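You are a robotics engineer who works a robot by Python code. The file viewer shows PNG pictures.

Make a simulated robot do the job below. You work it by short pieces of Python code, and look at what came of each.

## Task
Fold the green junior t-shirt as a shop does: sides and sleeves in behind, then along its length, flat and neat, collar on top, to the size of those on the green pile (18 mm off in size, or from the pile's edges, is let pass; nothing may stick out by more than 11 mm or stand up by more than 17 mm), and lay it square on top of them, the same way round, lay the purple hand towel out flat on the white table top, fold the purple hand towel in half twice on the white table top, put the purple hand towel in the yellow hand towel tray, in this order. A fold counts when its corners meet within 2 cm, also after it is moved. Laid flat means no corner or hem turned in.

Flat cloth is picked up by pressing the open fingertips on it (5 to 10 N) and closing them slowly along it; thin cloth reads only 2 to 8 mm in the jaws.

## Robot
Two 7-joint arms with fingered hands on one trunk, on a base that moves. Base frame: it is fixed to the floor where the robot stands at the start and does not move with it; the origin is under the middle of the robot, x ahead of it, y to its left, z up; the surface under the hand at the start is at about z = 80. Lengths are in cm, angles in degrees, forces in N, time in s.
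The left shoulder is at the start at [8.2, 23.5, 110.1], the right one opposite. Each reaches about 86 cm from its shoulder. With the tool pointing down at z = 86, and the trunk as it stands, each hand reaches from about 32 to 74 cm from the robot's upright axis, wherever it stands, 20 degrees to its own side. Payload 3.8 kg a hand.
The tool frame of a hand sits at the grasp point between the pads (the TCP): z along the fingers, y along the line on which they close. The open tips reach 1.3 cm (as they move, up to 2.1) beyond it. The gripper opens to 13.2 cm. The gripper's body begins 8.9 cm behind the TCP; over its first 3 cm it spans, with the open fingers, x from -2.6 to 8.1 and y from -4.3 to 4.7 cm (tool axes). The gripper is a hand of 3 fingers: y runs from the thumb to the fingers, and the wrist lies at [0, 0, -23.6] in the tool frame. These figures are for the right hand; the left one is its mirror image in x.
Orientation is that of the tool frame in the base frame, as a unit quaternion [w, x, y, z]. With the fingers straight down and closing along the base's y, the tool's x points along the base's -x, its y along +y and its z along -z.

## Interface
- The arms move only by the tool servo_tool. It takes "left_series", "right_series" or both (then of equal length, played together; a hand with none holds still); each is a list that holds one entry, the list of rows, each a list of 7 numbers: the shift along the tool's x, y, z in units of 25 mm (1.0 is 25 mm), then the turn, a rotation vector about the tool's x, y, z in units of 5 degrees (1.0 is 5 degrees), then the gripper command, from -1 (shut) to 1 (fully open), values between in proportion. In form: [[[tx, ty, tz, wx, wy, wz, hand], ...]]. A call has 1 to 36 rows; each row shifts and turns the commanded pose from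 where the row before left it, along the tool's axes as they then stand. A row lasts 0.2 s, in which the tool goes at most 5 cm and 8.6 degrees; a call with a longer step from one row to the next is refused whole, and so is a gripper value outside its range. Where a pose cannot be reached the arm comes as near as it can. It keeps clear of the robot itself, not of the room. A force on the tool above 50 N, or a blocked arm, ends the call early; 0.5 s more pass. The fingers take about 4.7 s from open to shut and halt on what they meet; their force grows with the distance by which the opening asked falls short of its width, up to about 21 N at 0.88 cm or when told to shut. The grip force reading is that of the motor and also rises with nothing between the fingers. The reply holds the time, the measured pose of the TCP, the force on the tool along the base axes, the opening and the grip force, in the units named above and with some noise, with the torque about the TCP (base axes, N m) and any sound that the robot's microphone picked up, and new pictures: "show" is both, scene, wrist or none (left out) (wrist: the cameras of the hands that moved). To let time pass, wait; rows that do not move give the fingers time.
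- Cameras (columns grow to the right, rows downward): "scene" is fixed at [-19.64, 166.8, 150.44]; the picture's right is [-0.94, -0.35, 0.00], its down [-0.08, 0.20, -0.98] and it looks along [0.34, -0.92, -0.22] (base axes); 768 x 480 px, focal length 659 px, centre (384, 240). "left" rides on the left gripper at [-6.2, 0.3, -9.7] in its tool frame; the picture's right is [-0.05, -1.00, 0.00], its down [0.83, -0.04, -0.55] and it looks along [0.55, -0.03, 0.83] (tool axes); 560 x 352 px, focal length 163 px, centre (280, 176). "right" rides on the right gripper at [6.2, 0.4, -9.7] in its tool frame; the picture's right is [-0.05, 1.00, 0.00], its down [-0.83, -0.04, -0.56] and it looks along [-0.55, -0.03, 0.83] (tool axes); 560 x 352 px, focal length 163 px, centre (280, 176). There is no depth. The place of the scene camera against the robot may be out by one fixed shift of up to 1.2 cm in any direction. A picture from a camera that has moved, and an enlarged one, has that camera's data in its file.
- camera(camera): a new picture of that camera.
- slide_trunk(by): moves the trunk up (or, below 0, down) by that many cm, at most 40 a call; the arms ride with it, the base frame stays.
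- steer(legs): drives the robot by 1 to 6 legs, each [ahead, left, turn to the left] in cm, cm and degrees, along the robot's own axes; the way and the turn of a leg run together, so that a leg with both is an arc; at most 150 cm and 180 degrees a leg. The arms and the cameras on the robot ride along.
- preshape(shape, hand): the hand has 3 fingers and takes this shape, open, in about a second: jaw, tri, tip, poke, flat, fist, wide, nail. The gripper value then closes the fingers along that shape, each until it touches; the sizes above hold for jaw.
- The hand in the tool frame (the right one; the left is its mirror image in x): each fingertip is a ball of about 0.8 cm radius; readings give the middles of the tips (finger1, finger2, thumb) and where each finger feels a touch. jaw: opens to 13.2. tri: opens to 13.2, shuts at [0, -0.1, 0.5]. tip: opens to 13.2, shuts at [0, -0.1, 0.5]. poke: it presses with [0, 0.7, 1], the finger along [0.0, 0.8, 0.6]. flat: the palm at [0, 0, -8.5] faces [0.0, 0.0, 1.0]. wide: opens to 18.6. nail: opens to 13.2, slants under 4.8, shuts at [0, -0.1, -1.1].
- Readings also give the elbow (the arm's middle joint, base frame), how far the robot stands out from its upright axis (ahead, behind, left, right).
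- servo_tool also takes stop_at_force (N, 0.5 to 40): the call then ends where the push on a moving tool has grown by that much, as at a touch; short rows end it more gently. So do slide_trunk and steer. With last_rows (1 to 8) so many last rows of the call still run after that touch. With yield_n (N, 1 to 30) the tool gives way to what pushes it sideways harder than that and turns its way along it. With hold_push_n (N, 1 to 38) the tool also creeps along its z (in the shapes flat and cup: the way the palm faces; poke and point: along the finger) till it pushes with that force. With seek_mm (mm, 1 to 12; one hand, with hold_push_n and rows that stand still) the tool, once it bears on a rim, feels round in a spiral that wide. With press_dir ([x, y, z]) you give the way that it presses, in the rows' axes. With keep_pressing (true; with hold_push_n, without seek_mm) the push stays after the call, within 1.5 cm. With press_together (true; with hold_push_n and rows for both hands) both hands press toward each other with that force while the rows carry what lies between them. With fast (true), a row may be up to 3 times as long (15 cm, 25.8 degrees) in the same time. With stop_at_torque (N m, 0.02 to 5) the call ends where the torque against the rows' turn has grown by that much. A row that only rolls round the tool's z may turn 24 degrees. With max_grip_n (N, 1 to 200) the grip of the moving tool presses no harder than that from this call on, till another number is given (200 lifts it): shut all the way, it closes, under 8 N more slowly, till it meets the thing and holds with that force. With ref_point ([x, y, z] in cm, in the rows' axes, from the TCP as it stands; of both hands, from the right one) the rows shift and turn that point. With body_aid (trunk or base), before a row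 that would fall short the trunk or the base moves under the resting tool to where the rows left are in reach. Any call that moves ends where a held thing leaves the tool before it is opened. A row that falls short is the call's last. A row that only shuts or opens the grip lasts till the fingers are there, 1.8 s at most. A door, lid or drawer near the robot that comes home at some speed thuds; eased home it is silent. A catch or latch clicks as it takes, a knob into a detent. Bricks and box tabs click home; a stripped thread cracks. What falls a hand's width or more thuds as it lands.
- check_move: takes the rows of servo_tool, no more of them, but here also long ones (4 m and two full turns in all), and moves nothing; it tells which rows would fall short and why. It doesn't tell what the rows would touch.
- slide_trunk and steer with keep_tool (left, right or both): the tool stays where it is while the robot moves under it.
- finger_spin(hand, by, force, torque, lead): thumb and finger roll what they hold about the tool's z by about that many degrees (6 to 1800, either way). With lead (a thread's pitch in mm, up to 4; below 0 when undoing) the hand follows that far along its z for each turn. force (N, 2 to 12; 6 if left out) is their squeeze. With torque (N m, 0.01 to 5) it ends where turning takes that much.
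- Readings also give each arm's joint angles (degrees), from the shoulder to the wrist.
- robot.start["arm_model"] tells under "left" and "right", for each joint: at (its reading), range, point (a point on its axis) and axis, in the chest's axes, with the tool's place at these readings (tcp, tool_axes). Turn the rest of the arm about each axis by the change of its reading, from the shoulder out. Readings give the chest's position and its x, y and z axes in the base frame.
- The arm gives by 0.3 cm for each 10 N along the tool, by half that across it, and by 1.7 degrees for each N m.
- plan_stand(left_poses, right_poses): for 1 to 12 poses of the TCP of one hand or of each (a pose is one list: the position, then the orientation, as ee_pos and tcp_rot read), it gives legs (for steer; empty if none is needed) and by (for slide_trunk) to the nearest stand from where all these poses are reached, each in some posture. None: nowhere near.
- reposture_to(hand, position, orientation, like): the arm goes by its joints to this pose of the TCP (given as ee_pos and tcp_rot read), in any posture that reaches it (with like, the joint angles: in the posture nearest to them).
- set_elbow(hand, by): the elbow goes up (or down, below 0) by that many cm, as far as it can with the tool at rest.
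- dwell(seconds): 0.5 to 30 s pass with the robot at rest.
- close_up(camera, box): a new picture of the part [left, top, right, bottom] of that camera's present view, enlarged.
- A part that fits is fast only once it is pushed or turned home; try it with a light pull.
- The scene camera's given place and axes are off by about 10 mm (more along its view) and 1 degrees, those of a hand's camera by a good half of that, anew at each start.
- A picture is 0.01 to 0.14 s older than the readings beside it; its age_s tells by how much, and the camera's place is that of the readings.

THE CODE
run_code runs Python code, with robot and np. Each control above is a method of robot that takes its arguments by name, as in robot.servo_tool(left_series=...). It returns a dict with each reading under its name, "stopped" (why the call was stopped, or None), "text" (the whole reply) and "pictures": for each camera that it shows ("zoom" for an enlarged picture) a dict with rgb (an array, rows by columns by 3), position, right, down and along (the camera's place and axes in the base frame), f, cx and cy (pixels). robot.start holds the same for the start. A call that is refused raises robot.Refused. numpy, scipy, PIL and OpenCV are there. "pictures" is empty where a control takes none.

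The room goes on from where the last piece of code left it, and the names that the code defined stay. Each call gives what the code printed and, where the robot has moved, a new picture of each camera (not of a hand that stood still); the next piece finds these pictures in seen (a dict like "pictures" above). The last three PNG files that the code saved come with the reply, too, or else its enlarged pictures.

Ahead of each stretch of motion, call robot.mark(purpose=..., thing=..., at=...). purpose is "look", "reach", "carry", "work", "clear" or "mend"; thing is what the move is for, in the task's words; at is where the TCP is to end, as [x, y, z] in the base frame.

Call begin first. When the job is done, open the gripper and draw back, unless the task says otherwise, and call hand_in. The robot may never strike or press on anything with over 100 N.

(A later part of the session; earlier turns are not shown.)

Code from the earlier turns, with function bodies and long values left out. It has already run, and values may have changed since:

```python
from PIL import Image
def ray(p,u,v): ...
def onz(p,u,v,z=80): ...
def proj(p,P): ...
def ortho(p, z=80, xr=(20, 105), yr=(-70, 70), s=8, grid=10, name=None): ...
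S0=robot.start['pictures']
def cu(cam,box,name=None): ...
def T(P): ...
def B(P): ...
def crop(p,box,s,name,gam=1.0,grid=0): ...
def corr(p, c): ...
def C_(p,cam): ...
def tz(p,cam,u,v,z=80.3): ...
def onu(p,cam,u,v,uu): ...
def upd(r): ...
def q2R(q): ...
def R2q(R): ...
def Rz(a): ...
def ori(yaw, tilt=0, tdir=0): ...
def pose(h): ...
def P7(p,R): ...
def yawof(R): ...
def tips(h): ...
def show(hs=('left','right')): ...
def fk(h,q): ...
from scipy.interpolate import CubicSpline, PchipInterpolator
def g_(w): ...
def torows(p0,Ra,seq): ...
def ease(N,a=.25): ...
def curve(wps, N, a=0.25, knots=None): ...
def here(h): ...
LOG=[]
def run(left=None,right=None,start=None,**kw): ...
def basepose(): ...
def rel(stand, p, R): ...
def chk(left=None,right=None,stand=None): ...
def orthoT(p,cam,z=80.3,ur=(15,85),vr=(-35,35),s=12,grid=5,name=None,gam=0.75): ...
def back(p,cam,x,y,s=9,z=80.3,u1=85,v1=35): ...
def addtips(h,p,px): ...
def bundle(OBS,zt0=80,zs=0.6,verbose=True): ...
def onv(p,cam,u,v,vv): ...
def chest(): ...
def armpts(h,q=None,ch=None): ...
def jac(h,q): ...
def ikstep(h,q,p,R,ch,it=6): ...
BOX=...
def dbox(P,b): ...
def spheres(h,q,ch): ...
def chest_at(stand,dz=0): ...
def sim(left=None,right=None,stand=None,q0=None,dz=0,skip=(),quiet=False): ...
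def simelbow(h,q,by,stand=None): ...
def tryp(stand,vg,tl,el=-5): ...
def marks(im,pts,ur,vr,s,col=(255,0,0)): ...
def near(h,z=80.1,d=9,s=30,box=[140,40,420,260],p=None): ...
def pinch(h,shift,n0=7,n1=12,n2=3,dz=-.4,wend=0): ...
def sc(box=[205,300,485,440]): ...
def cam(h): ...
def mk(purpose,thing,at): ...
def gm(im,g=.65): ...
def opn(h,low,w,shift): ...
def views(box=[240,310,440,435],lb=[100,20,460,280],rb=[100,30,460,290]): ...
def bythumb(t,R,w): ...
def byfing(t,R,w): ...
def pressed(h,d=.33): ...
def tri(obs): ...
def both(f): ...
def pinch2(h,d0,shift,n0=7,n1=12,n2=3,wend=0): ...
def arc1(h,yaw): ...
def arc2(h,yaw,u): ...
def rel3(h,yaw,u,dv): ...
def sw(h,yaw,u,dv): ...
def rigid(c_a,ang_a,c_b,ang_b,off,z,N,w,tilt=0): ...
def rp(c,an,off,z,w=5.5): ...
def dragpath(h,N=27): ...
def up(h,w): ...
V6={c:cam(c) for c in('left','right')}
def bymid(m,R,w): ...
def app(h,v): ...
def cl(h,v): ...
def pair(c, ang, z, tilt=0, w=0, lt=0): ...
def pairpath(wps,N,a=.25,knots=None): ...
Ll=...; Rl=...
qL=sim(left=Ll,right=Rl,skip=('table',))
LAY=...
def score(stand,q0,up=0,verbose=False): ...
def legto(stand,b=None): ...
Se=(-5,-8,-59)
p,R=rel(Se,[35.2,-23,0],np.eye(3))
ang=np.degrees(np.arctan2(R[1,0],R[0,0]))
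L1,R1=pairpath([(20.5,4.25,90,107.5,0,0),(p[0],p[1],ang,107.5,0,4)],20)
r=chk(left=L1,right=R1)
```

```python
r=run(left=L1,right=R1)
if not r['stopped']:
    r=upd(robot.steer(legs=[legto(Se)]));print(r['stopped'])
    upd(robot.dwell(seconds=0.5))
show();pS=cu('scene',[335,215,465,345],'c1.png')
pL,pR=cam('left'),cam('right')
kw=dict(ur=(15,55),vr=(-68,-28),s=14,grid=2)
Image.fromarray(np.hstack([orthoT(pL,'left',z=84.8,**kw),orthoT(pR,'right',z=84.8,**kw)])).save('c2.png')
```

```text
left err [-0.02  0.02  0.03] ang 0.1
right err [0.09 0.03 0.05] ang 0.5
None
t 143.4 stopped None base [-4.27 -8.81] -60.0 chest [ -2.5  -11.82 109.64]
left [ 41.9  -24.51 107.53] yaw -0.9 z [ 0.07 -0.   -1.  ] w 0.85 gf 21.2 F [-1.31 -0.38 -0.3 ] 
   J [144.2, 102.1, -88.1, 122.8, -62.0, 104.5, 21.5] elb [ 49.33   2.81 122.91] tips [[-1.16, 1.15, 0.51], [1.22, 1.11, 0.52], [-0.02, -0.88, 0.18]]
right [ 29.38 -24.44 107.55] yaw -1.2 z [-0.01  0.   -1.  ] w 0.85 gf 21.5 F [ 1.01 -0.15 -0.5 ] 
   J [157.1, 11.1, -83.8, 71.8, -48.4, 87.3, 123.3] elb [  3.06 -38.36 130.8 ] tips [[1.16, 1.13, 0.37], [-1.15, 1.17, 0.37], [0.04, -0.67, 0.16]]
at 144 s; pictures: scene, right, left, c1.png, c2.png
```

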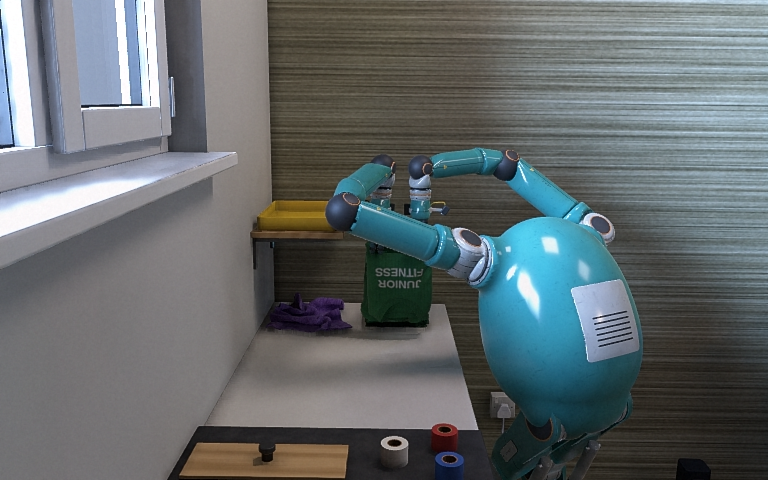

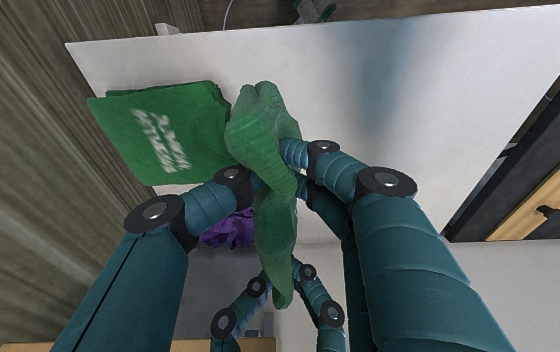

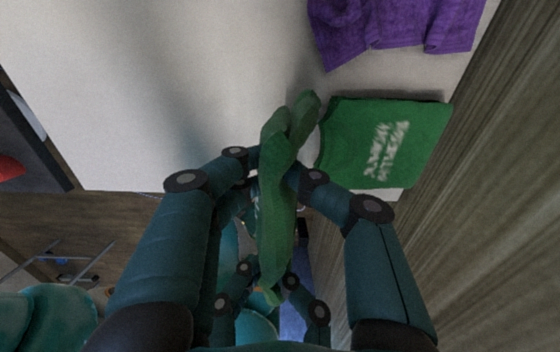

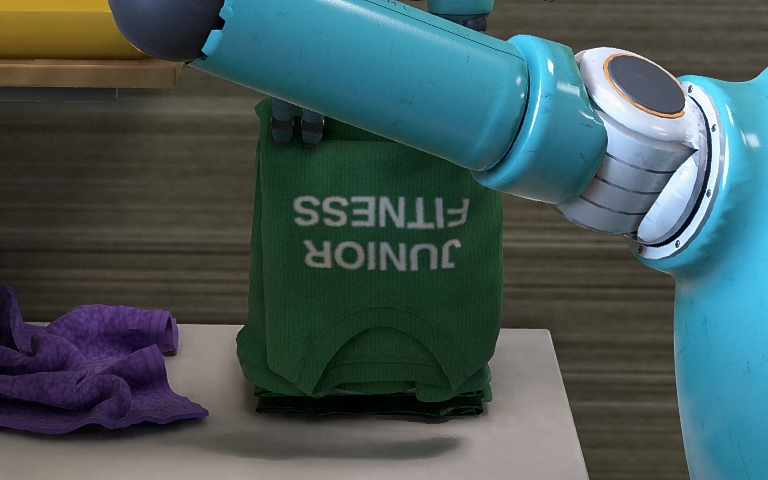

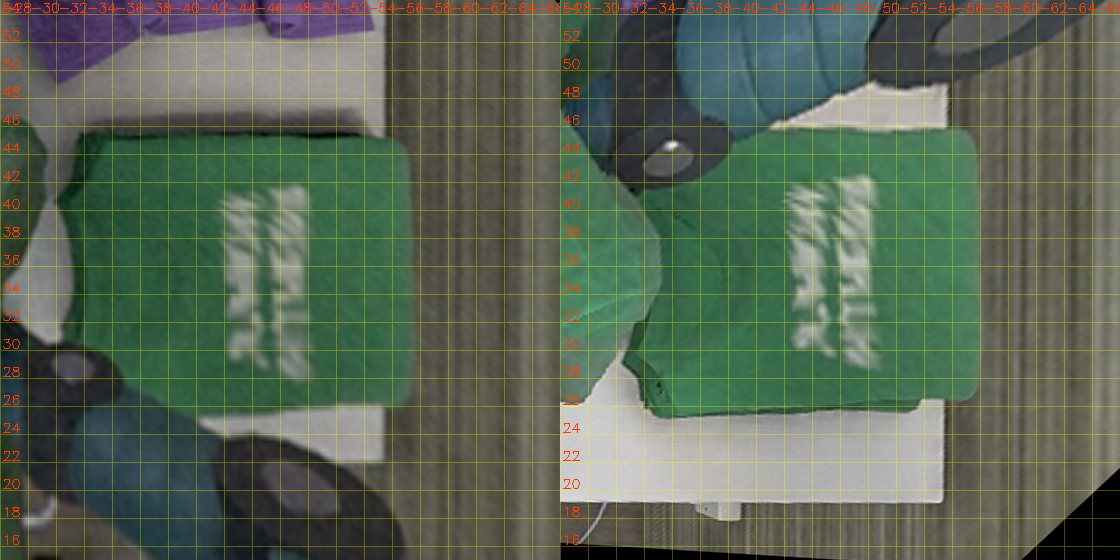

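```python
n1=cu('right',[40,20,260,200]);n2=cu('left',[300,60,500,220])
crop(n1,[0,0,560,352],2,'c1.png',.65,20);crop(n2,[0,0,560,352],2,'c2.png',.65,20)
kw=dict(ur=(10,80),vr=(-68,36),s=6,grid=5,z=79.7)
Image.fromarray(np.vstack([np.hstack([orthoT(pL,'left',**kw),orthoT(pR,'right',**kw)]),np.hstack([orthoT(robot.start['pictures']['scene'],'scene',**kw),orthoT(S0['right'],'right',**kw)])])).save('c3.png')
```

```text
at 145 s; pictures: c1.png, c2.png, c3.png
```

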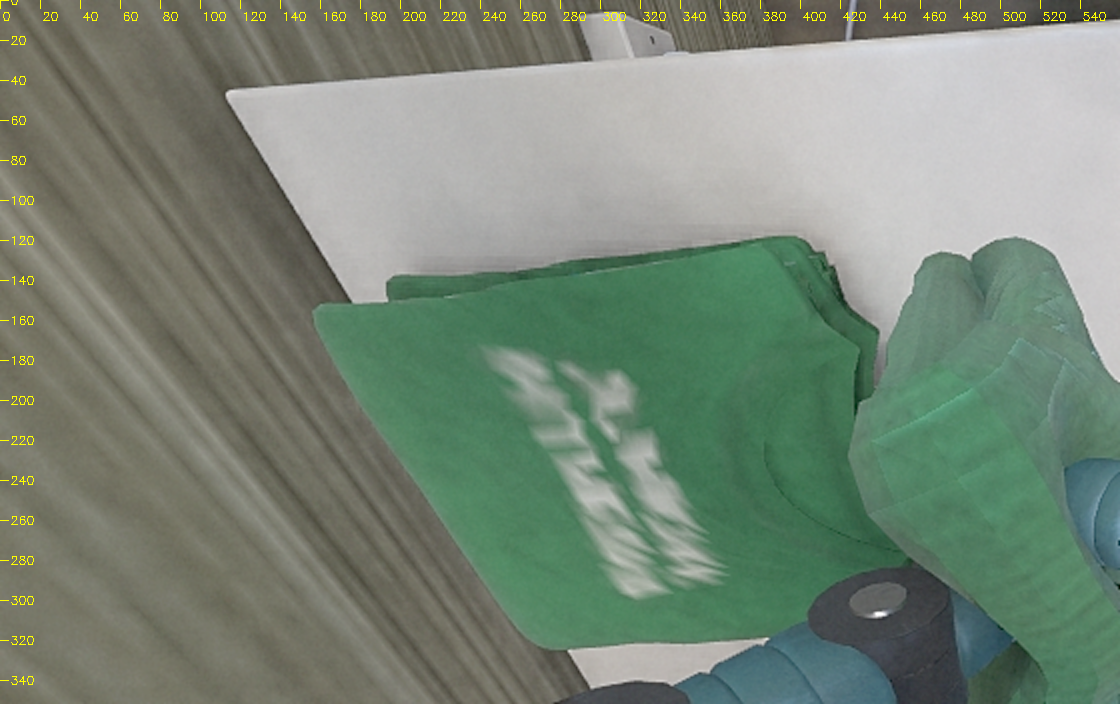

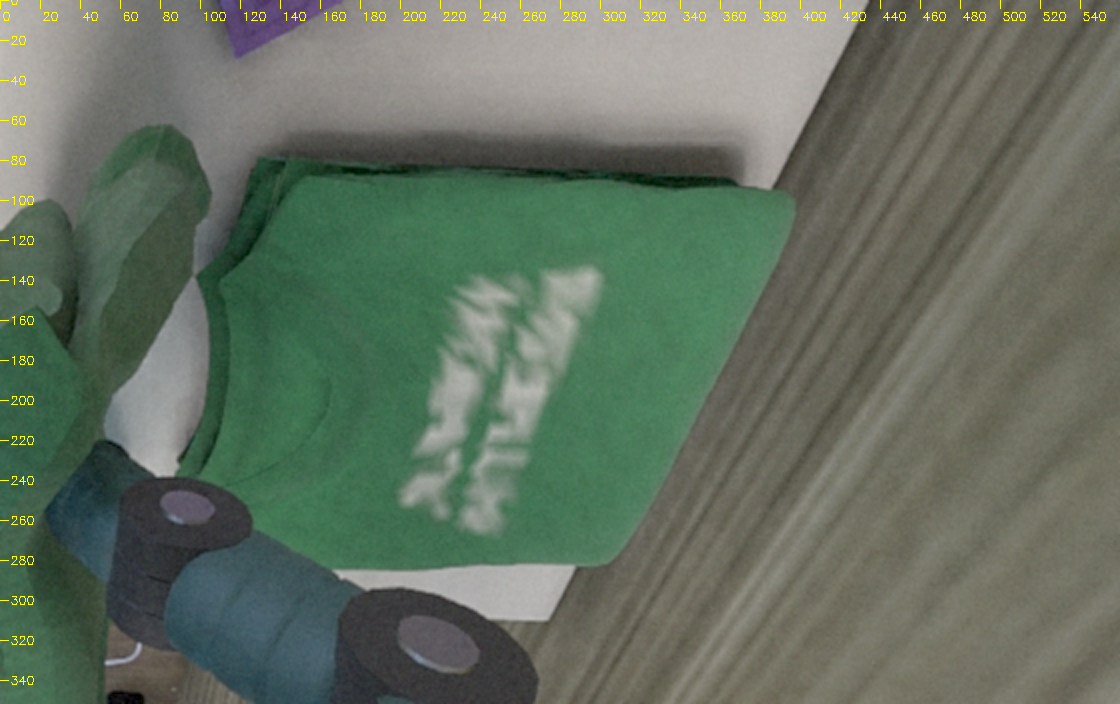

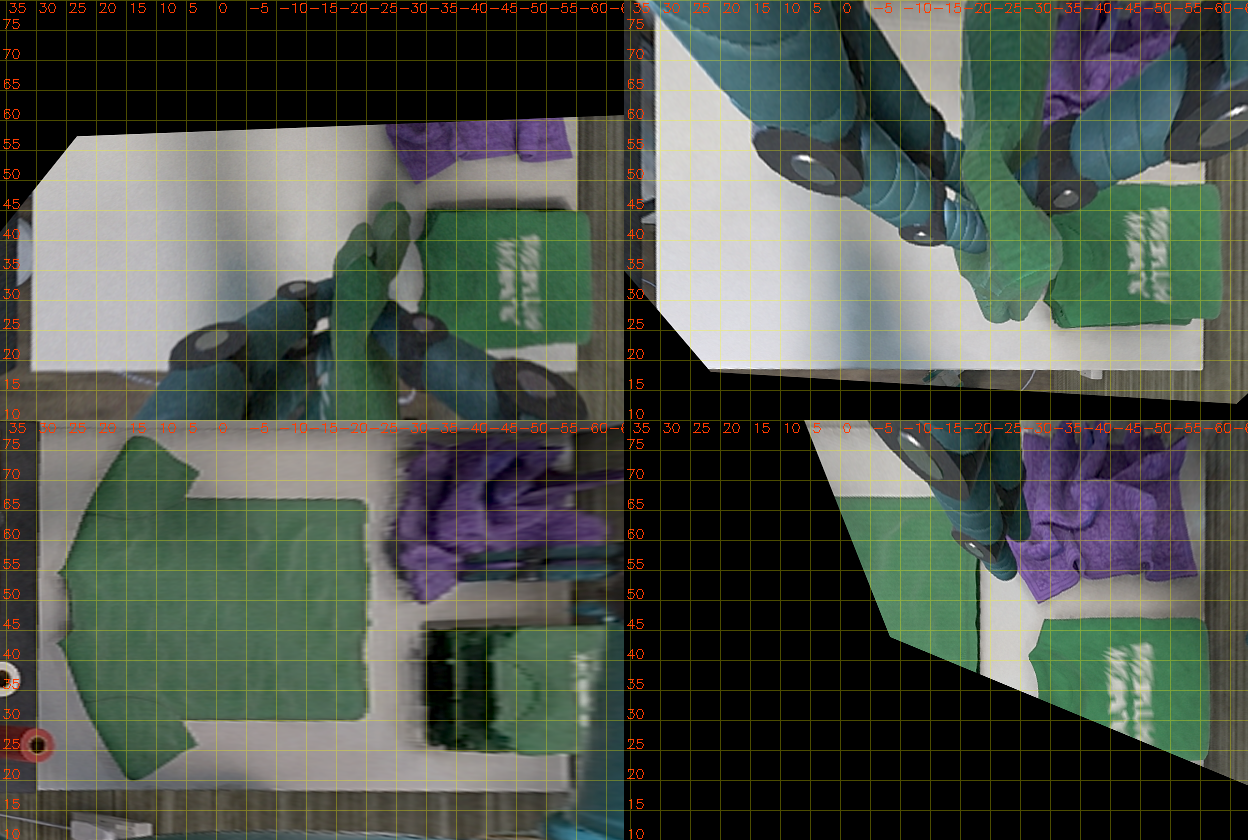

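```python
n3=cu('scene',[335,270,463,350]);crop(n3,[100,0,660,400],2.1,'c1.png',.5,20)
for nm,(u,v,vv) in dict(neckF=(316,398,-23),neckN=(452,394,-23),shF=(268,372,-23),shN=(494,352,-23),hemN=(422,402,-26),hemF=(240,355,-28),topF=(258,103,-24.5),fingL=(298,140,-23.5)).items():print(nm,onv(pS,'scene',u,v,vv))
print(tips('left'),tips('right'))
```

```text
neckF [ 39.99 -23.    85.37]
neckN [ 29.12 -23.    85.83]
shF [ 43.85 -23.    87.52]
shN [ 25.84 -23.    89.39]
hemN [ 31.38 -26.    84.05]
hemF [ 46.27 -28.    87.23]
topF [ 44.78 -24.5  109.2 ]
fingL [ 41.6  -23.5  106.49]
[[ 43.11 -23.38 107.1 ]
 [ 40.74 -23.38 106.93]
 [ 41.92 -25.39 107.35]] [[ 28.24 -23.29 107.19]
 [ 30.55 -23.3  107.17]
 [ 29.33 -25.11 107.39]]
at 145 s; pictures: c1.png
```

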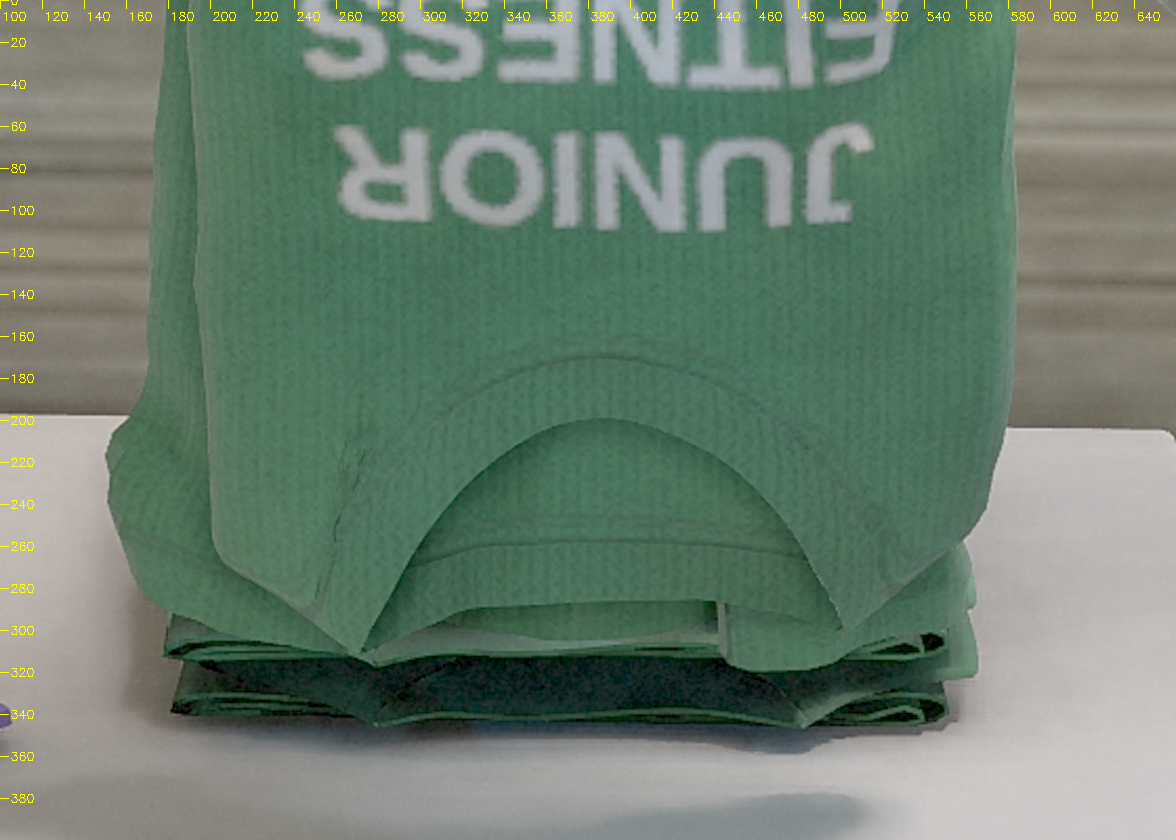

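```python
UC=35.5
LAY=[(35.64,-24.5,-1,107.53,0,4),(UC,-30,0,104.2,0,4),(UC,-37,0,103.5,2,4),(UC,-42,0,101.5,6,4),(UC,-47,0,97,10,4),(UC,-50.5,0,93.2,9,3),(UC,-52.3,0,91.2,7,2)]
L2,R2=pairpath(LAY,32,a=.15);o=sim(left=L2,right=R2);r=chk(left=L2,right=R2)
L3,R3=pairpath([LAY[-1],(UC,-54.8,0,88.2,3,0)],6);o=sim(left=L3,right=R3,q0=o)
```

```text
left ikerr 0.0 q [123.  49. -97.  66. -71.  89.  10.] elb [ 43.3  -25.55 118.08] {'shelf': (1.1, 17, 'cam'), 'tray': (2.6, 4, 'cam'), 'rwall': (3.2, 31, 'fore')} 
    qmin [123.  49. -97.  66. -71.  89.  10.] qmax [144. 102. -89. 123. -62. 104.  23.]
right ikerr 0.0 q [128.  23. -95.  58. -60.  82.  88.] elb [ -0.34 -51.81 117.96] {'rwall': (2.9, 31, 'fore')} 
    qmin [128.  11. -95.  58. -60.  82.  88.] qmax [157.  25. -84.  77. -49.  87. 123.]
  arm-arm (3.2, 19, 'fore', 'fore')
every row is in reach
left fingertips at the last pose, as now bent (base frame): [[57.8, -33.3, 90.9], [55.6, -34.2, 90.8], [57.4, -35.6, 90.9]]
right fingertips at the last pose, as now bent (base frame): [[43.8, -38.4, 90.9], [46.0, -37.6, 90.9], [45.5, -39.7, 90.9]]
left ikerr 0.0 q [119.  47. -96.  62. -71.  83.   8.] elb [ 43.01 -26.45 116.04] {'shelf': (2.8, 5, 'fore'), 'tray': (3.4, 5, 'fore'), 'rwall': (2.1, 5, 'palm')} 
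    qmin [119.  47. -97.  62. -71.  83.   8.] qmax [123.  49. -96.  66. -71.  88.  10.]
right ikerr 0.0 q [126.  23. -98.  57. -64.  79.  87.] elb [ -0.03 -51.9  116.62] {'rwall': (2.1, 5, 'palm')} 
    qmin [126.  23. -98.  57. -64.  79.  87.] qmax [128.  23. -95.  58. -61.  81.  88.]
  arm-arm (4.1, 0, 'fore', 'fore')
at 145 s; pictures: scene
```

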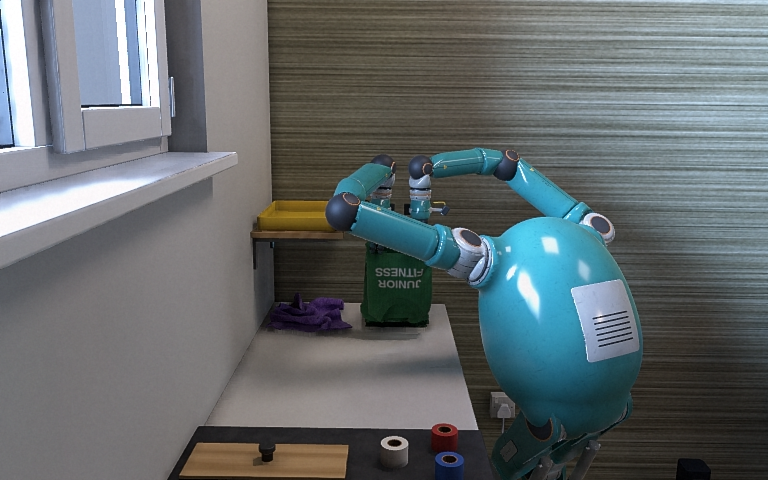

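```python
n4=cu('right',[200,310,300,352]);crop(n4,[0,0,560,352],1.5,'c3.png',.7,20)
print(tri([('scene',pS,183,62),('right',pR,275,344)]),tri([('scene',pS,178,86),('right',pR,275,337)]))
r=run(left=L2[:22],right=R2[:22]);show()
views(box=[335,250,463,345],lb=[0,0,400,300],rb=[200,20,560,300])
```

```text
(array([ 50.69, -25.93, 111.75]), [0.37, 0.53]) (array([ 51.18, -25.87, 110.45]), [0.25, 0.34])
left err [-0.06  0.03 -0.05] ang 0.3
right err [ 0.01  0.01 -0.07] ang 0.2
t 149.6 stopped None base [-4.27 -8.81] -60.0 chest [ -2.51 -11.77 109.68]
left [ 41.75 -45.92  98.03] yaw 0.5 z [ 0.07  0.17 -0.98] w 0.83 gf 21.2 F [-0.7  -0.17 -0.1 ] 
   J [129.0, 60.0, -94.7, 81.1, -69.7, 96.7, 16.2] elb [ 45.75 -20.47 122.11] tips [[-1.16, 1.15, 0.51], [1.22, 1.11, 0.52], [-0.02, -0.88, 0.18]]
right [ 29.2  -45.94  98.01] yaw 0.0 z [ 0.    0.16 -0.99] w 0.83 gf 21.1 F [-0.03  0.22 -0.3 ] 
   J [134.8, 24.7, -90.5, 65.3, -55.8, 85.2, 95.9] elb [ -0.76 -50.59 121.99] tips [[1.16, 1.13, 0.37], [-1.15, 1.17, 0.37], [0.04, -0.67, 0.16]]
at 150 s; pictures: scene, right, left, c3.png, c1.png, c2.png
```

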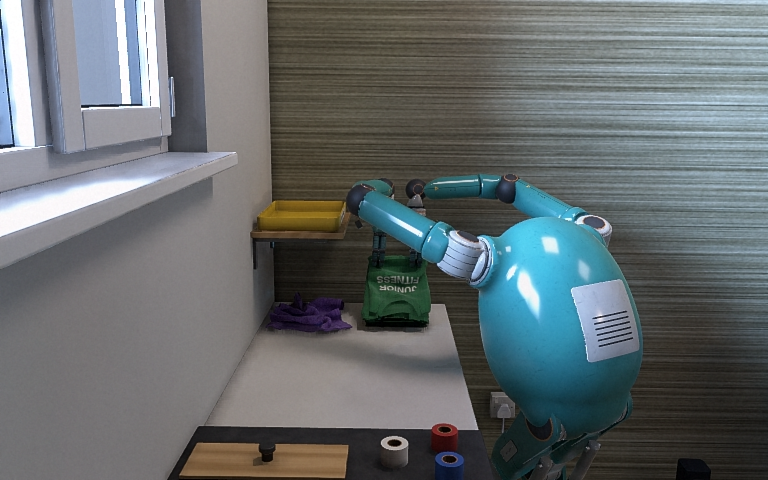

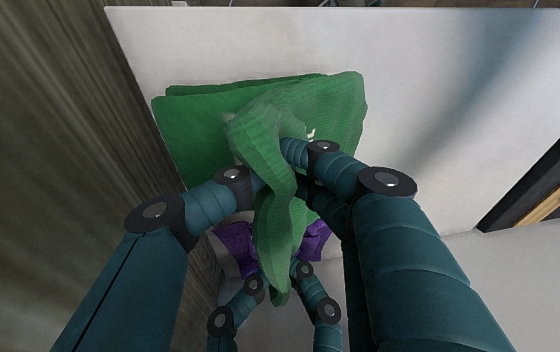

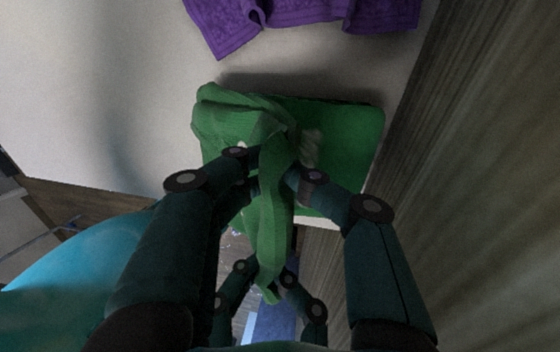

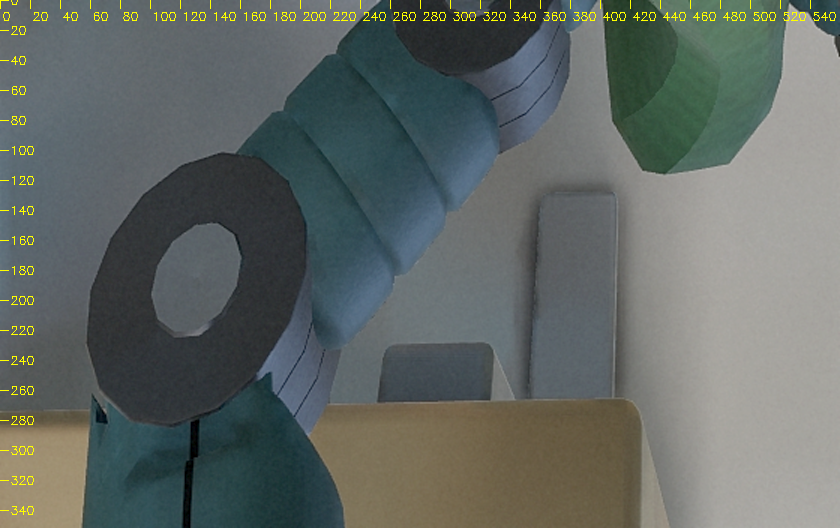

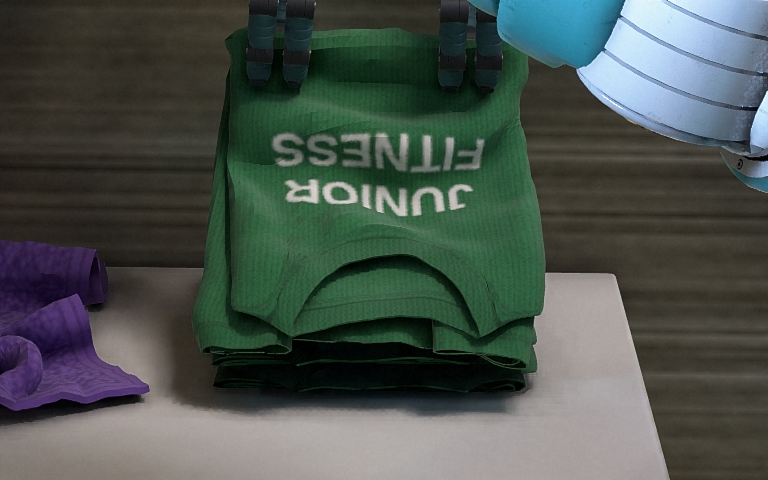

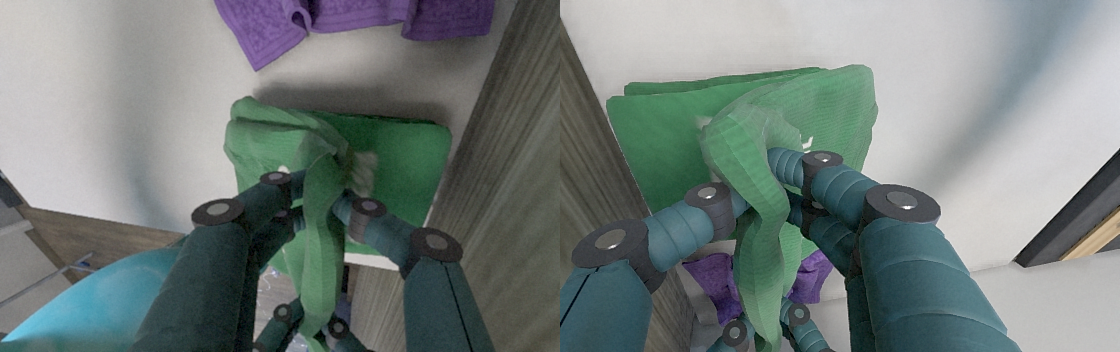

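```python
p0=(pose('left')[0]+pose('right')[0])/2
L3,R3=pairpath([(p0[0],p0[1],0,p0[2],9.5,4),(UC,-50.5,0,93.2,9,3),(UC,-52.3,0,91.0,7,2),(UC,-53.3,0,89.7,6,1)],14)
r=run(left=L3,right=R3);show()
def pileviews(z=86.5):
    global pL,pR,pS
    pL,pR=cam('left'),cam('right');pS=cu('scene',[335,262,463,342])
    crop(pS,[100,0,660,420],2.1,'c1.png',.55,20)
    kw=dict(ur=(20,50),vr=(-62,-28),s=18,grid=2,z=z)
    Image.fromarray(np.hstack([orthoT(pL,'left',**kw),orthoT(pR,'right',**kw)])).save('c2.png')
pileviews()
l=cu('left',[0,0,400,260]);rr=cu('right',[200,20,560,280])
Image.fromarray(gm(np.hstack([l['rgb'],rr['rgb']]),.6)).save('c3.png')
```

```text
left err [ 0.02 -0.06 -0.03] ang 0.5
right err [ 0.06  0.1  -0.02] ang 0.6
t 153.2 stopped None base [-4.27 -8.81] -60.1 chest [ -2.5  -11.75 109.76]
left [ 41.83 -53.36  89.67] yaw 0.5 z [ 0.02  0.11 -0.99] w 0.83 gf 21.5 F [-0.79  0.18  0.1 ] 
   J [120.3, 47.4, -95.5, 62.6, -71.7, 87.6, 8.8] elb [ 42.88 -26.34 116.81] tips [[-1.16, 1.15, 0.51], [1.22, 1.11, 0.52], [-0.02, -0.88, 0.18]]
right [ 29.25 -53.2   89.68] yaw -0.0 z [-0.    0.11 -0.99] w 0.83 gf 21.2 F [ 0.14  0.38 -0.2 ] 
   J [126.3, 22.7, -95.0, 56.8, -62.2, 81.1, 86.6] elb [ -0.15 -51.87 116.88] tips [[1.16, 1.13, 0.37], [-1.15, 1.17, 0.37], [0.04, -0.67, 0.16]]
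at 155 s; pictures: scene, right, left, c1.png, c2.png, c3.png
```

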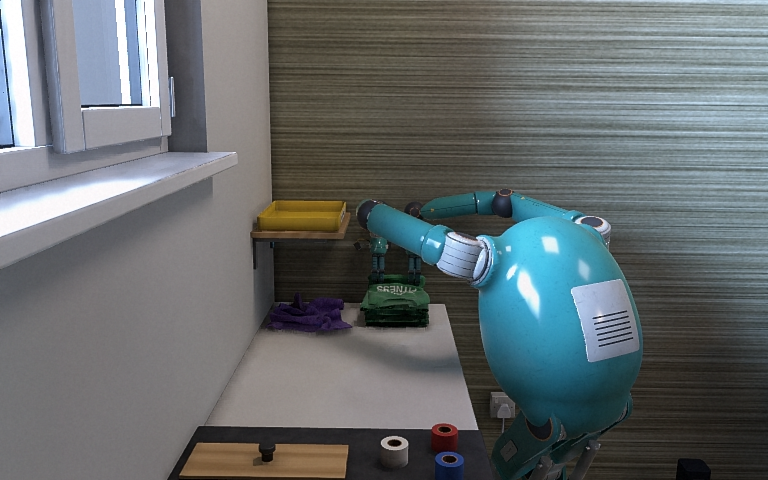

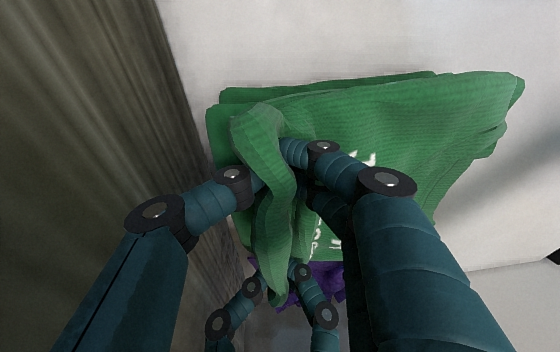

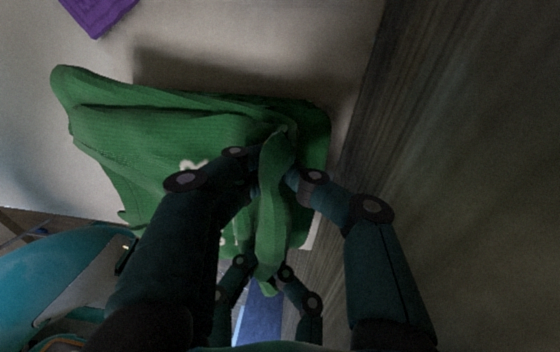

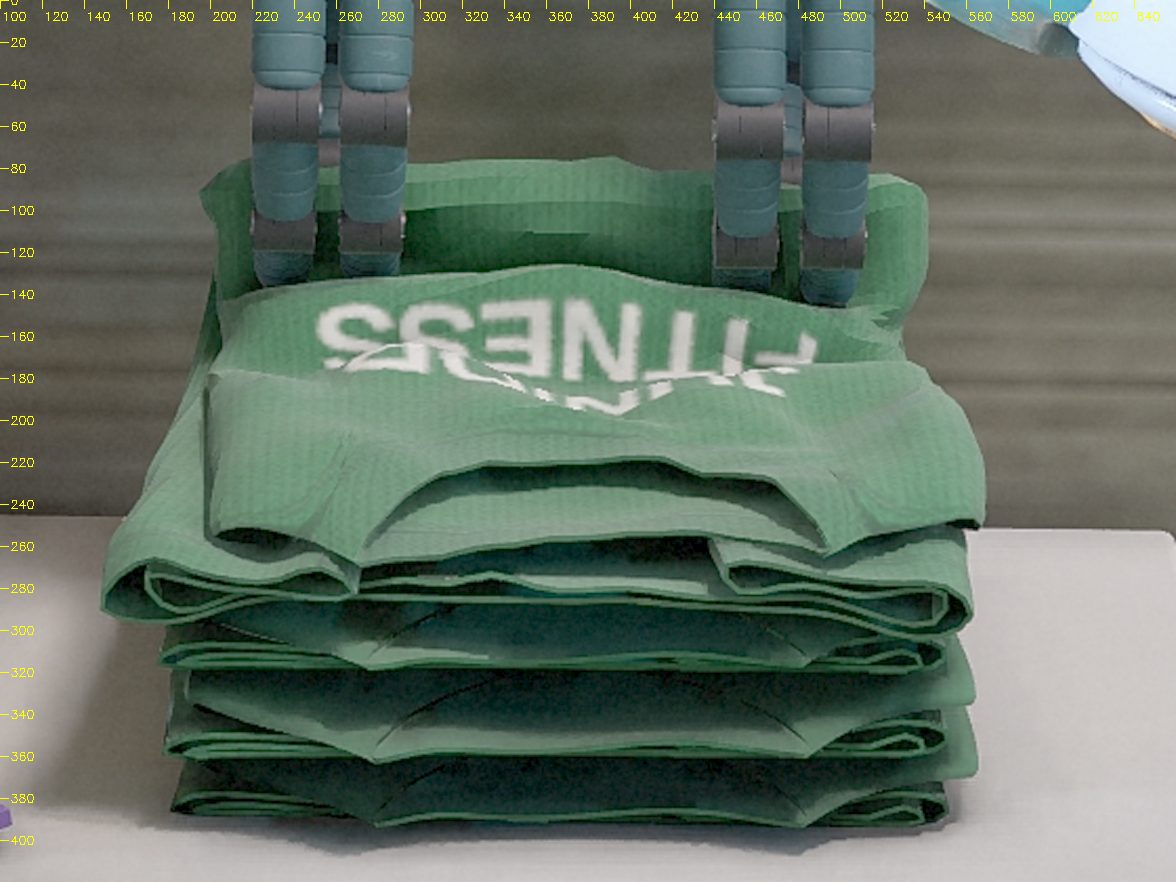

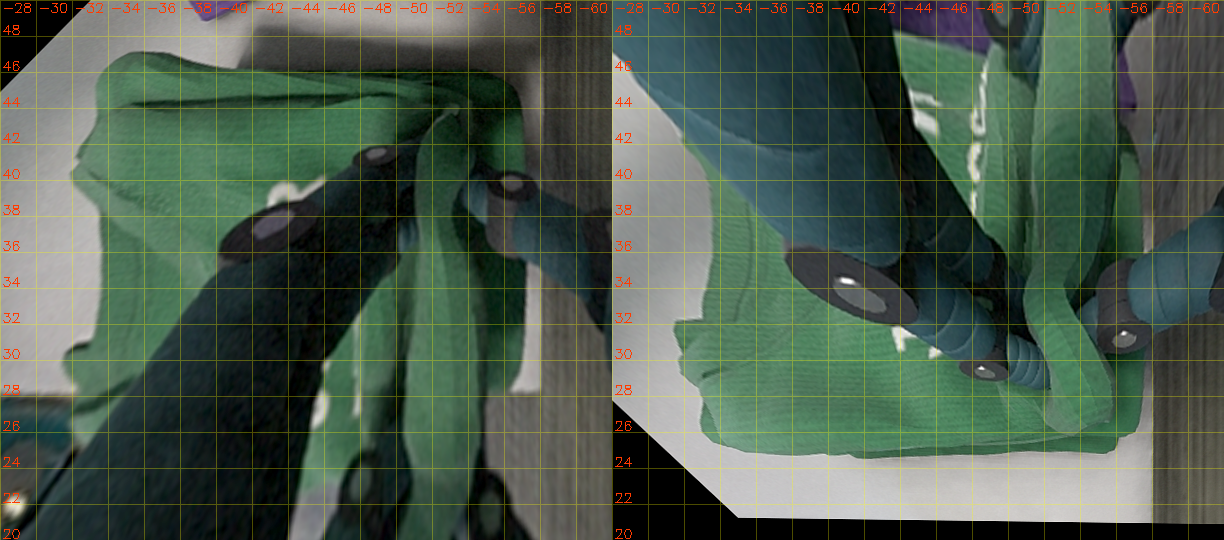

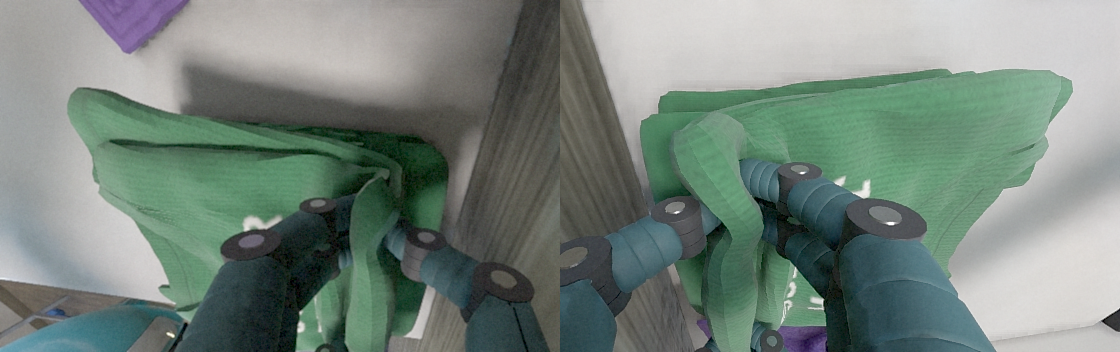

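```python
zl=cu('left',[30,50,200,250]);zr=cu('right',[390,50,550,230])
crop(zl,[120,0,440,352],2.8,'c1.png',.5,20);crop(zr,[120,0,440,352],2.8,'c2.png',.55,20)
# rays of scene points drawn into the hand pictures, by height
pts=dict(neckF=(272,268),neckN=(494,265),shF=(202,254),shN=(567,251),hemF=(149,289),hemN=(563,294),flapF=(270,281),flapN=(446,274))
for nm,(u,v) in pts.items():
    out=[]
    for zz in(85.5,86,86.5,87):
        P=tz(pS,'scene',u,v,zz);c,p=(('left',zl) if nm[-1]=='F' else ('right',zr));out.append((zz,round(P[1],1),tuple(proj(C_(p,c),B(P))[0].round(0))))
    print(nm,round(P[0],1),[(a,float(b),int(c[0]),int(c[1])) for a,b,c in out])
```

```text
neckF 40.5 [(85.5, -37.7, 236, 165), (86, -36.2, 204, 166), (86.5, -34.7, 171, 166), (87, -33.2, 137, 167)]
neckN 29.0 [(85.5, -38.6, 307, 146), (86, -37.1, 347, 149), (86.5, -35.6, 389, 151), (87, -34.0, 432, 154)]
shF 44.1 [(85.5, -39.9, 246, 101), (86, -38.4, 210, 100), (86.5, -36.9, 172, 100), (87, -35.4, 132, 100)]
shN 25.0 [(85.5, -41.1, 297, 44), (86, -39.6, 345, 46), (86.5, -38.0, 395, 48), (87, -36.5, 447, 50)]
hemF 46.7 [(85.5, -34.0, 108, 31), (86, -32.6, 67, 30), (86.5, -31.1, 24, 29), (87, -29.6, -21, 28)]
hemN 25.7 [(85.5, -33.9, 452, 55), (86, -32.4, 498, 56), (86.5, -31.0, 547, 58), (87, -29.5, 597, 60)]
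flapF 40.5 [(85.5, -35.5, 202, 160), (86, -34.0, 169, 160), (86.5, -32.6, 136, 161), (87, -31.1, 102, 162)]
flapN 31.5 [(85.5, -37.0, 311, 195), (86, -35.5, 348, 198), (86.5, -34.0, 385, 201), (87, -32.5, 424, 204)]
at 157 s; pictures: c1.png, c2.png
```

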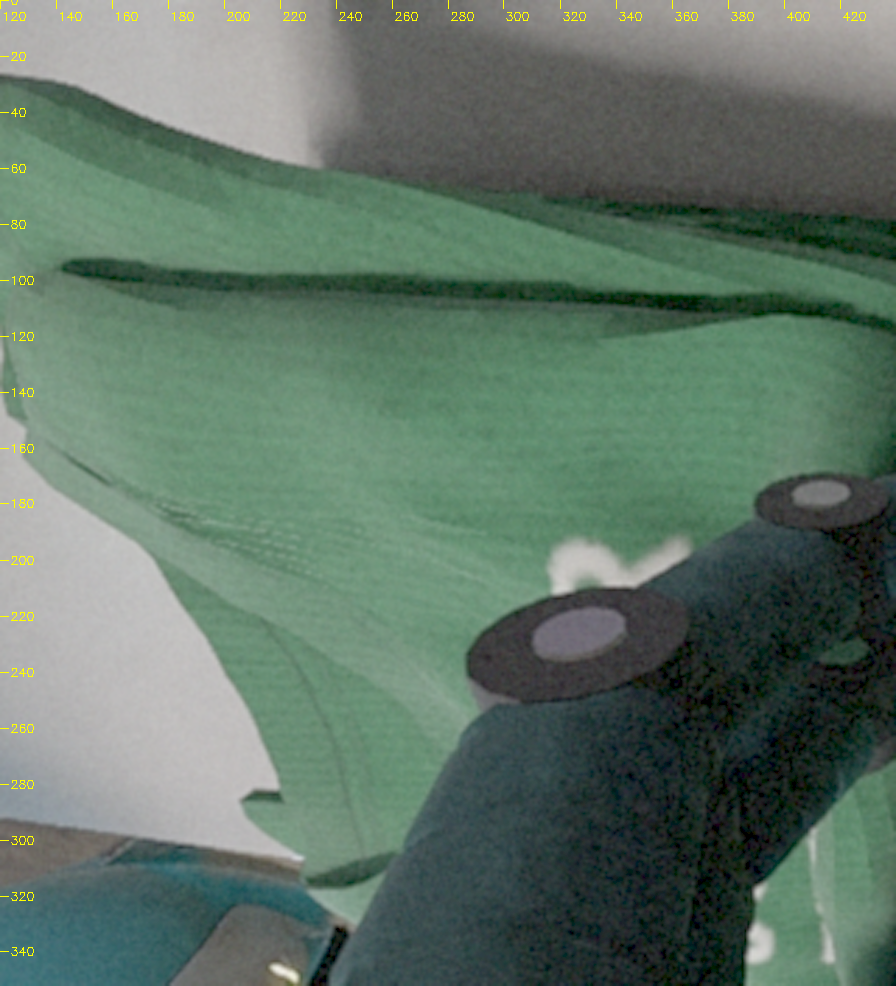

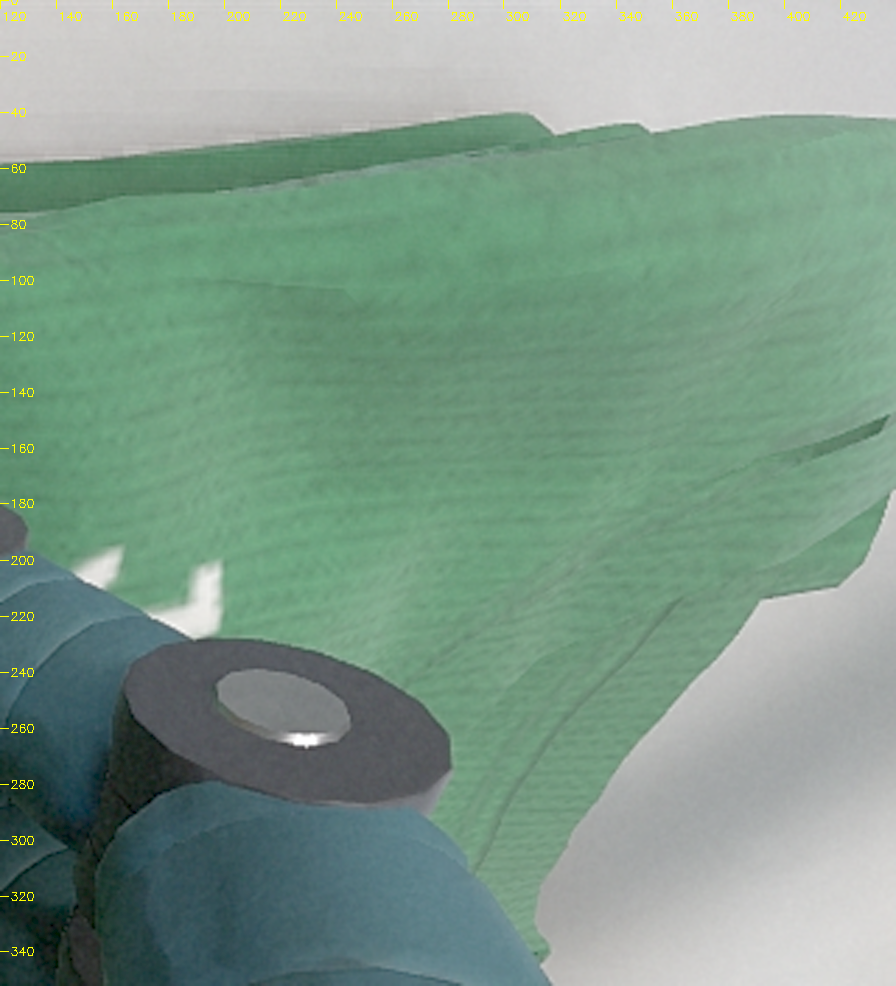

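```python
p0=(pose('left')[0]+pose('right')[0])/2
L4,R4=pairpath([(p0[0],p0[1],0,p0[2],6,1),(35.4,-54.5,-1,89.1,3,0)],6)
r=run(left=L4,right=R4);show()
def pw(wps,N,knots=None,a=.2):
    A=np.array(wps,float);k=np.arange(len(A)) if knots is None else np.array(knots,float)
    X=PchipInterpolator(k/k[-1],A)(np.clip(ease(N,a),0,1));P=[pair(x[:2],x[2],x[3],x[4],x[6],x[5]) for x in X];return [p[0] for p in P],[p[1] for p in P]
mk('clear','green junior t-shirt, let go on the pile',[35.4,-52,95])
L5,R5=pw([(35.4,-54.5,-1,89.1,3,0,0.4),(35.4,-54.3,-1,89.6,0,0,3.2),(35.4,-54.2,-1,92.5,0,0,3.4),(35.2,-52,-1,95.5,0,3,3.4)],18,knots=[0,1.4,2.3,3])
sim(left=L5,right=R5)
r=run(left=L5,right=R5);show();pileviews(87)
l=cu('left',[60,0,420,260]);rr=cu('right',[160,20,520,280])
Image.fromarray(gm(np.hstack([l['rgb'],rr['rgb']]),.6)).save('c3.png')
```

```text
left err [-0.02 -0.    0.06] ang 0.4
right err [-0.07  0.    0.01] ang 0.2
t 161.4 stopped None base [-4.27 -8.81] -60.1 chest [ -2.5  -11.74 109.76]
left [ 41.69 -54.61  89.16] yaw -1.0 z [-0.01  0.05 -1.  ] w 0.83 gf 20.6 F [-0.56  0.52  0.  ] 
   J [119.1, 47.7, -94.2, 62.5, -71.9, 84.2, 7.0] elb [ 43.18 -26.13 116.3 ] tips [[-1.16, 1.15, 0.51], [1.22, 1.11, 0.52], [-0.02, -0.88, 0.18]]
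right [ 29.02 -54.39  89.11] yaw -0.9 z [ 0.    0.05 -1.  ] w 0.83 gf 21.1 F [ 0.62  0.84 -0.2 ] 
   J [126.8, 23.2, -96.6, 58.6, -64.6, 79.3, 88.6] elb [ -0.32 -52.04 117.19] tips [[1.16, 1.13, 0.37], [-1.15, 1.17, 0.37], [0.04, -0.67, 0.16]]
left ikerr 0.0 q [126.  56. -94.  75. -73.  86.  13.] elb [ 44.92 -22.57 120.48] {'shelf': (2.6, 5, 'fore'), 'tray': (2.6, 8, 'fore'), 'rwall': (2.3, 0, 'palm')} 
    qmin [119.  48. -94.  63. -73.  81.   7.] qmax [126.  56. -93.  75. -72.  86.  13.]
right ikerr 0.0 q [134.  25. -95.  64. -63.  83.  94.] elb [ -0.9  -50.96 121.57] {'rwall': (2.6, 0, 'palm')} 
    qmin [127.  23. -98.  58. -66.  78.  89.] qmax [134.  25. -95.  64. -63.  83.  94.]
  arm-arm (3.6, 17, 'fore', 'fore')
left err [ 0.09 -0.03 -0.07] ang 0.3
right err [-0.04 -0.03  0.02] ang 0.3
t 165.5 stopped None base [-4.27 -8.81] -60.1 chest [ -2.5  -11.75 109.76]
left [ 41.6  -52.14  95.43] yaw -1.2 z [ 0.05  0.   -1.  ] w 3.42 gf 0.1 F [-0.14 -0.38  0.2 ] 
   J [125.3, 55.7, -93.1, 75.1, -73.5, 86.6, 13.1] elb [ 44.97 -22.65 120.3 ] tips [[-1.24, 2.43, 0.47], [1.25, 2.47, 0.53], [-0.07, -2.57, 0.36]]
right [ 28.85 -51.92  95.52] yaw -1.1 z [ 0.  0. -1.] w 3.28 gf 0.1 F [ 0.   0.  -0.1] 
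   J [133.8, 25.2, -94.9, 64.2, -63.5, 82.9, 94.4] elb [ -0.91 -51.06 121.5 ] tips [[1.23, 2.53, 0.48], [-1.15, 2.54, 0.49], [0.03, -2.57, 0.37]]
at 166 s; pictures: scene, right, left, c1.png, c2.png, c3.png
```

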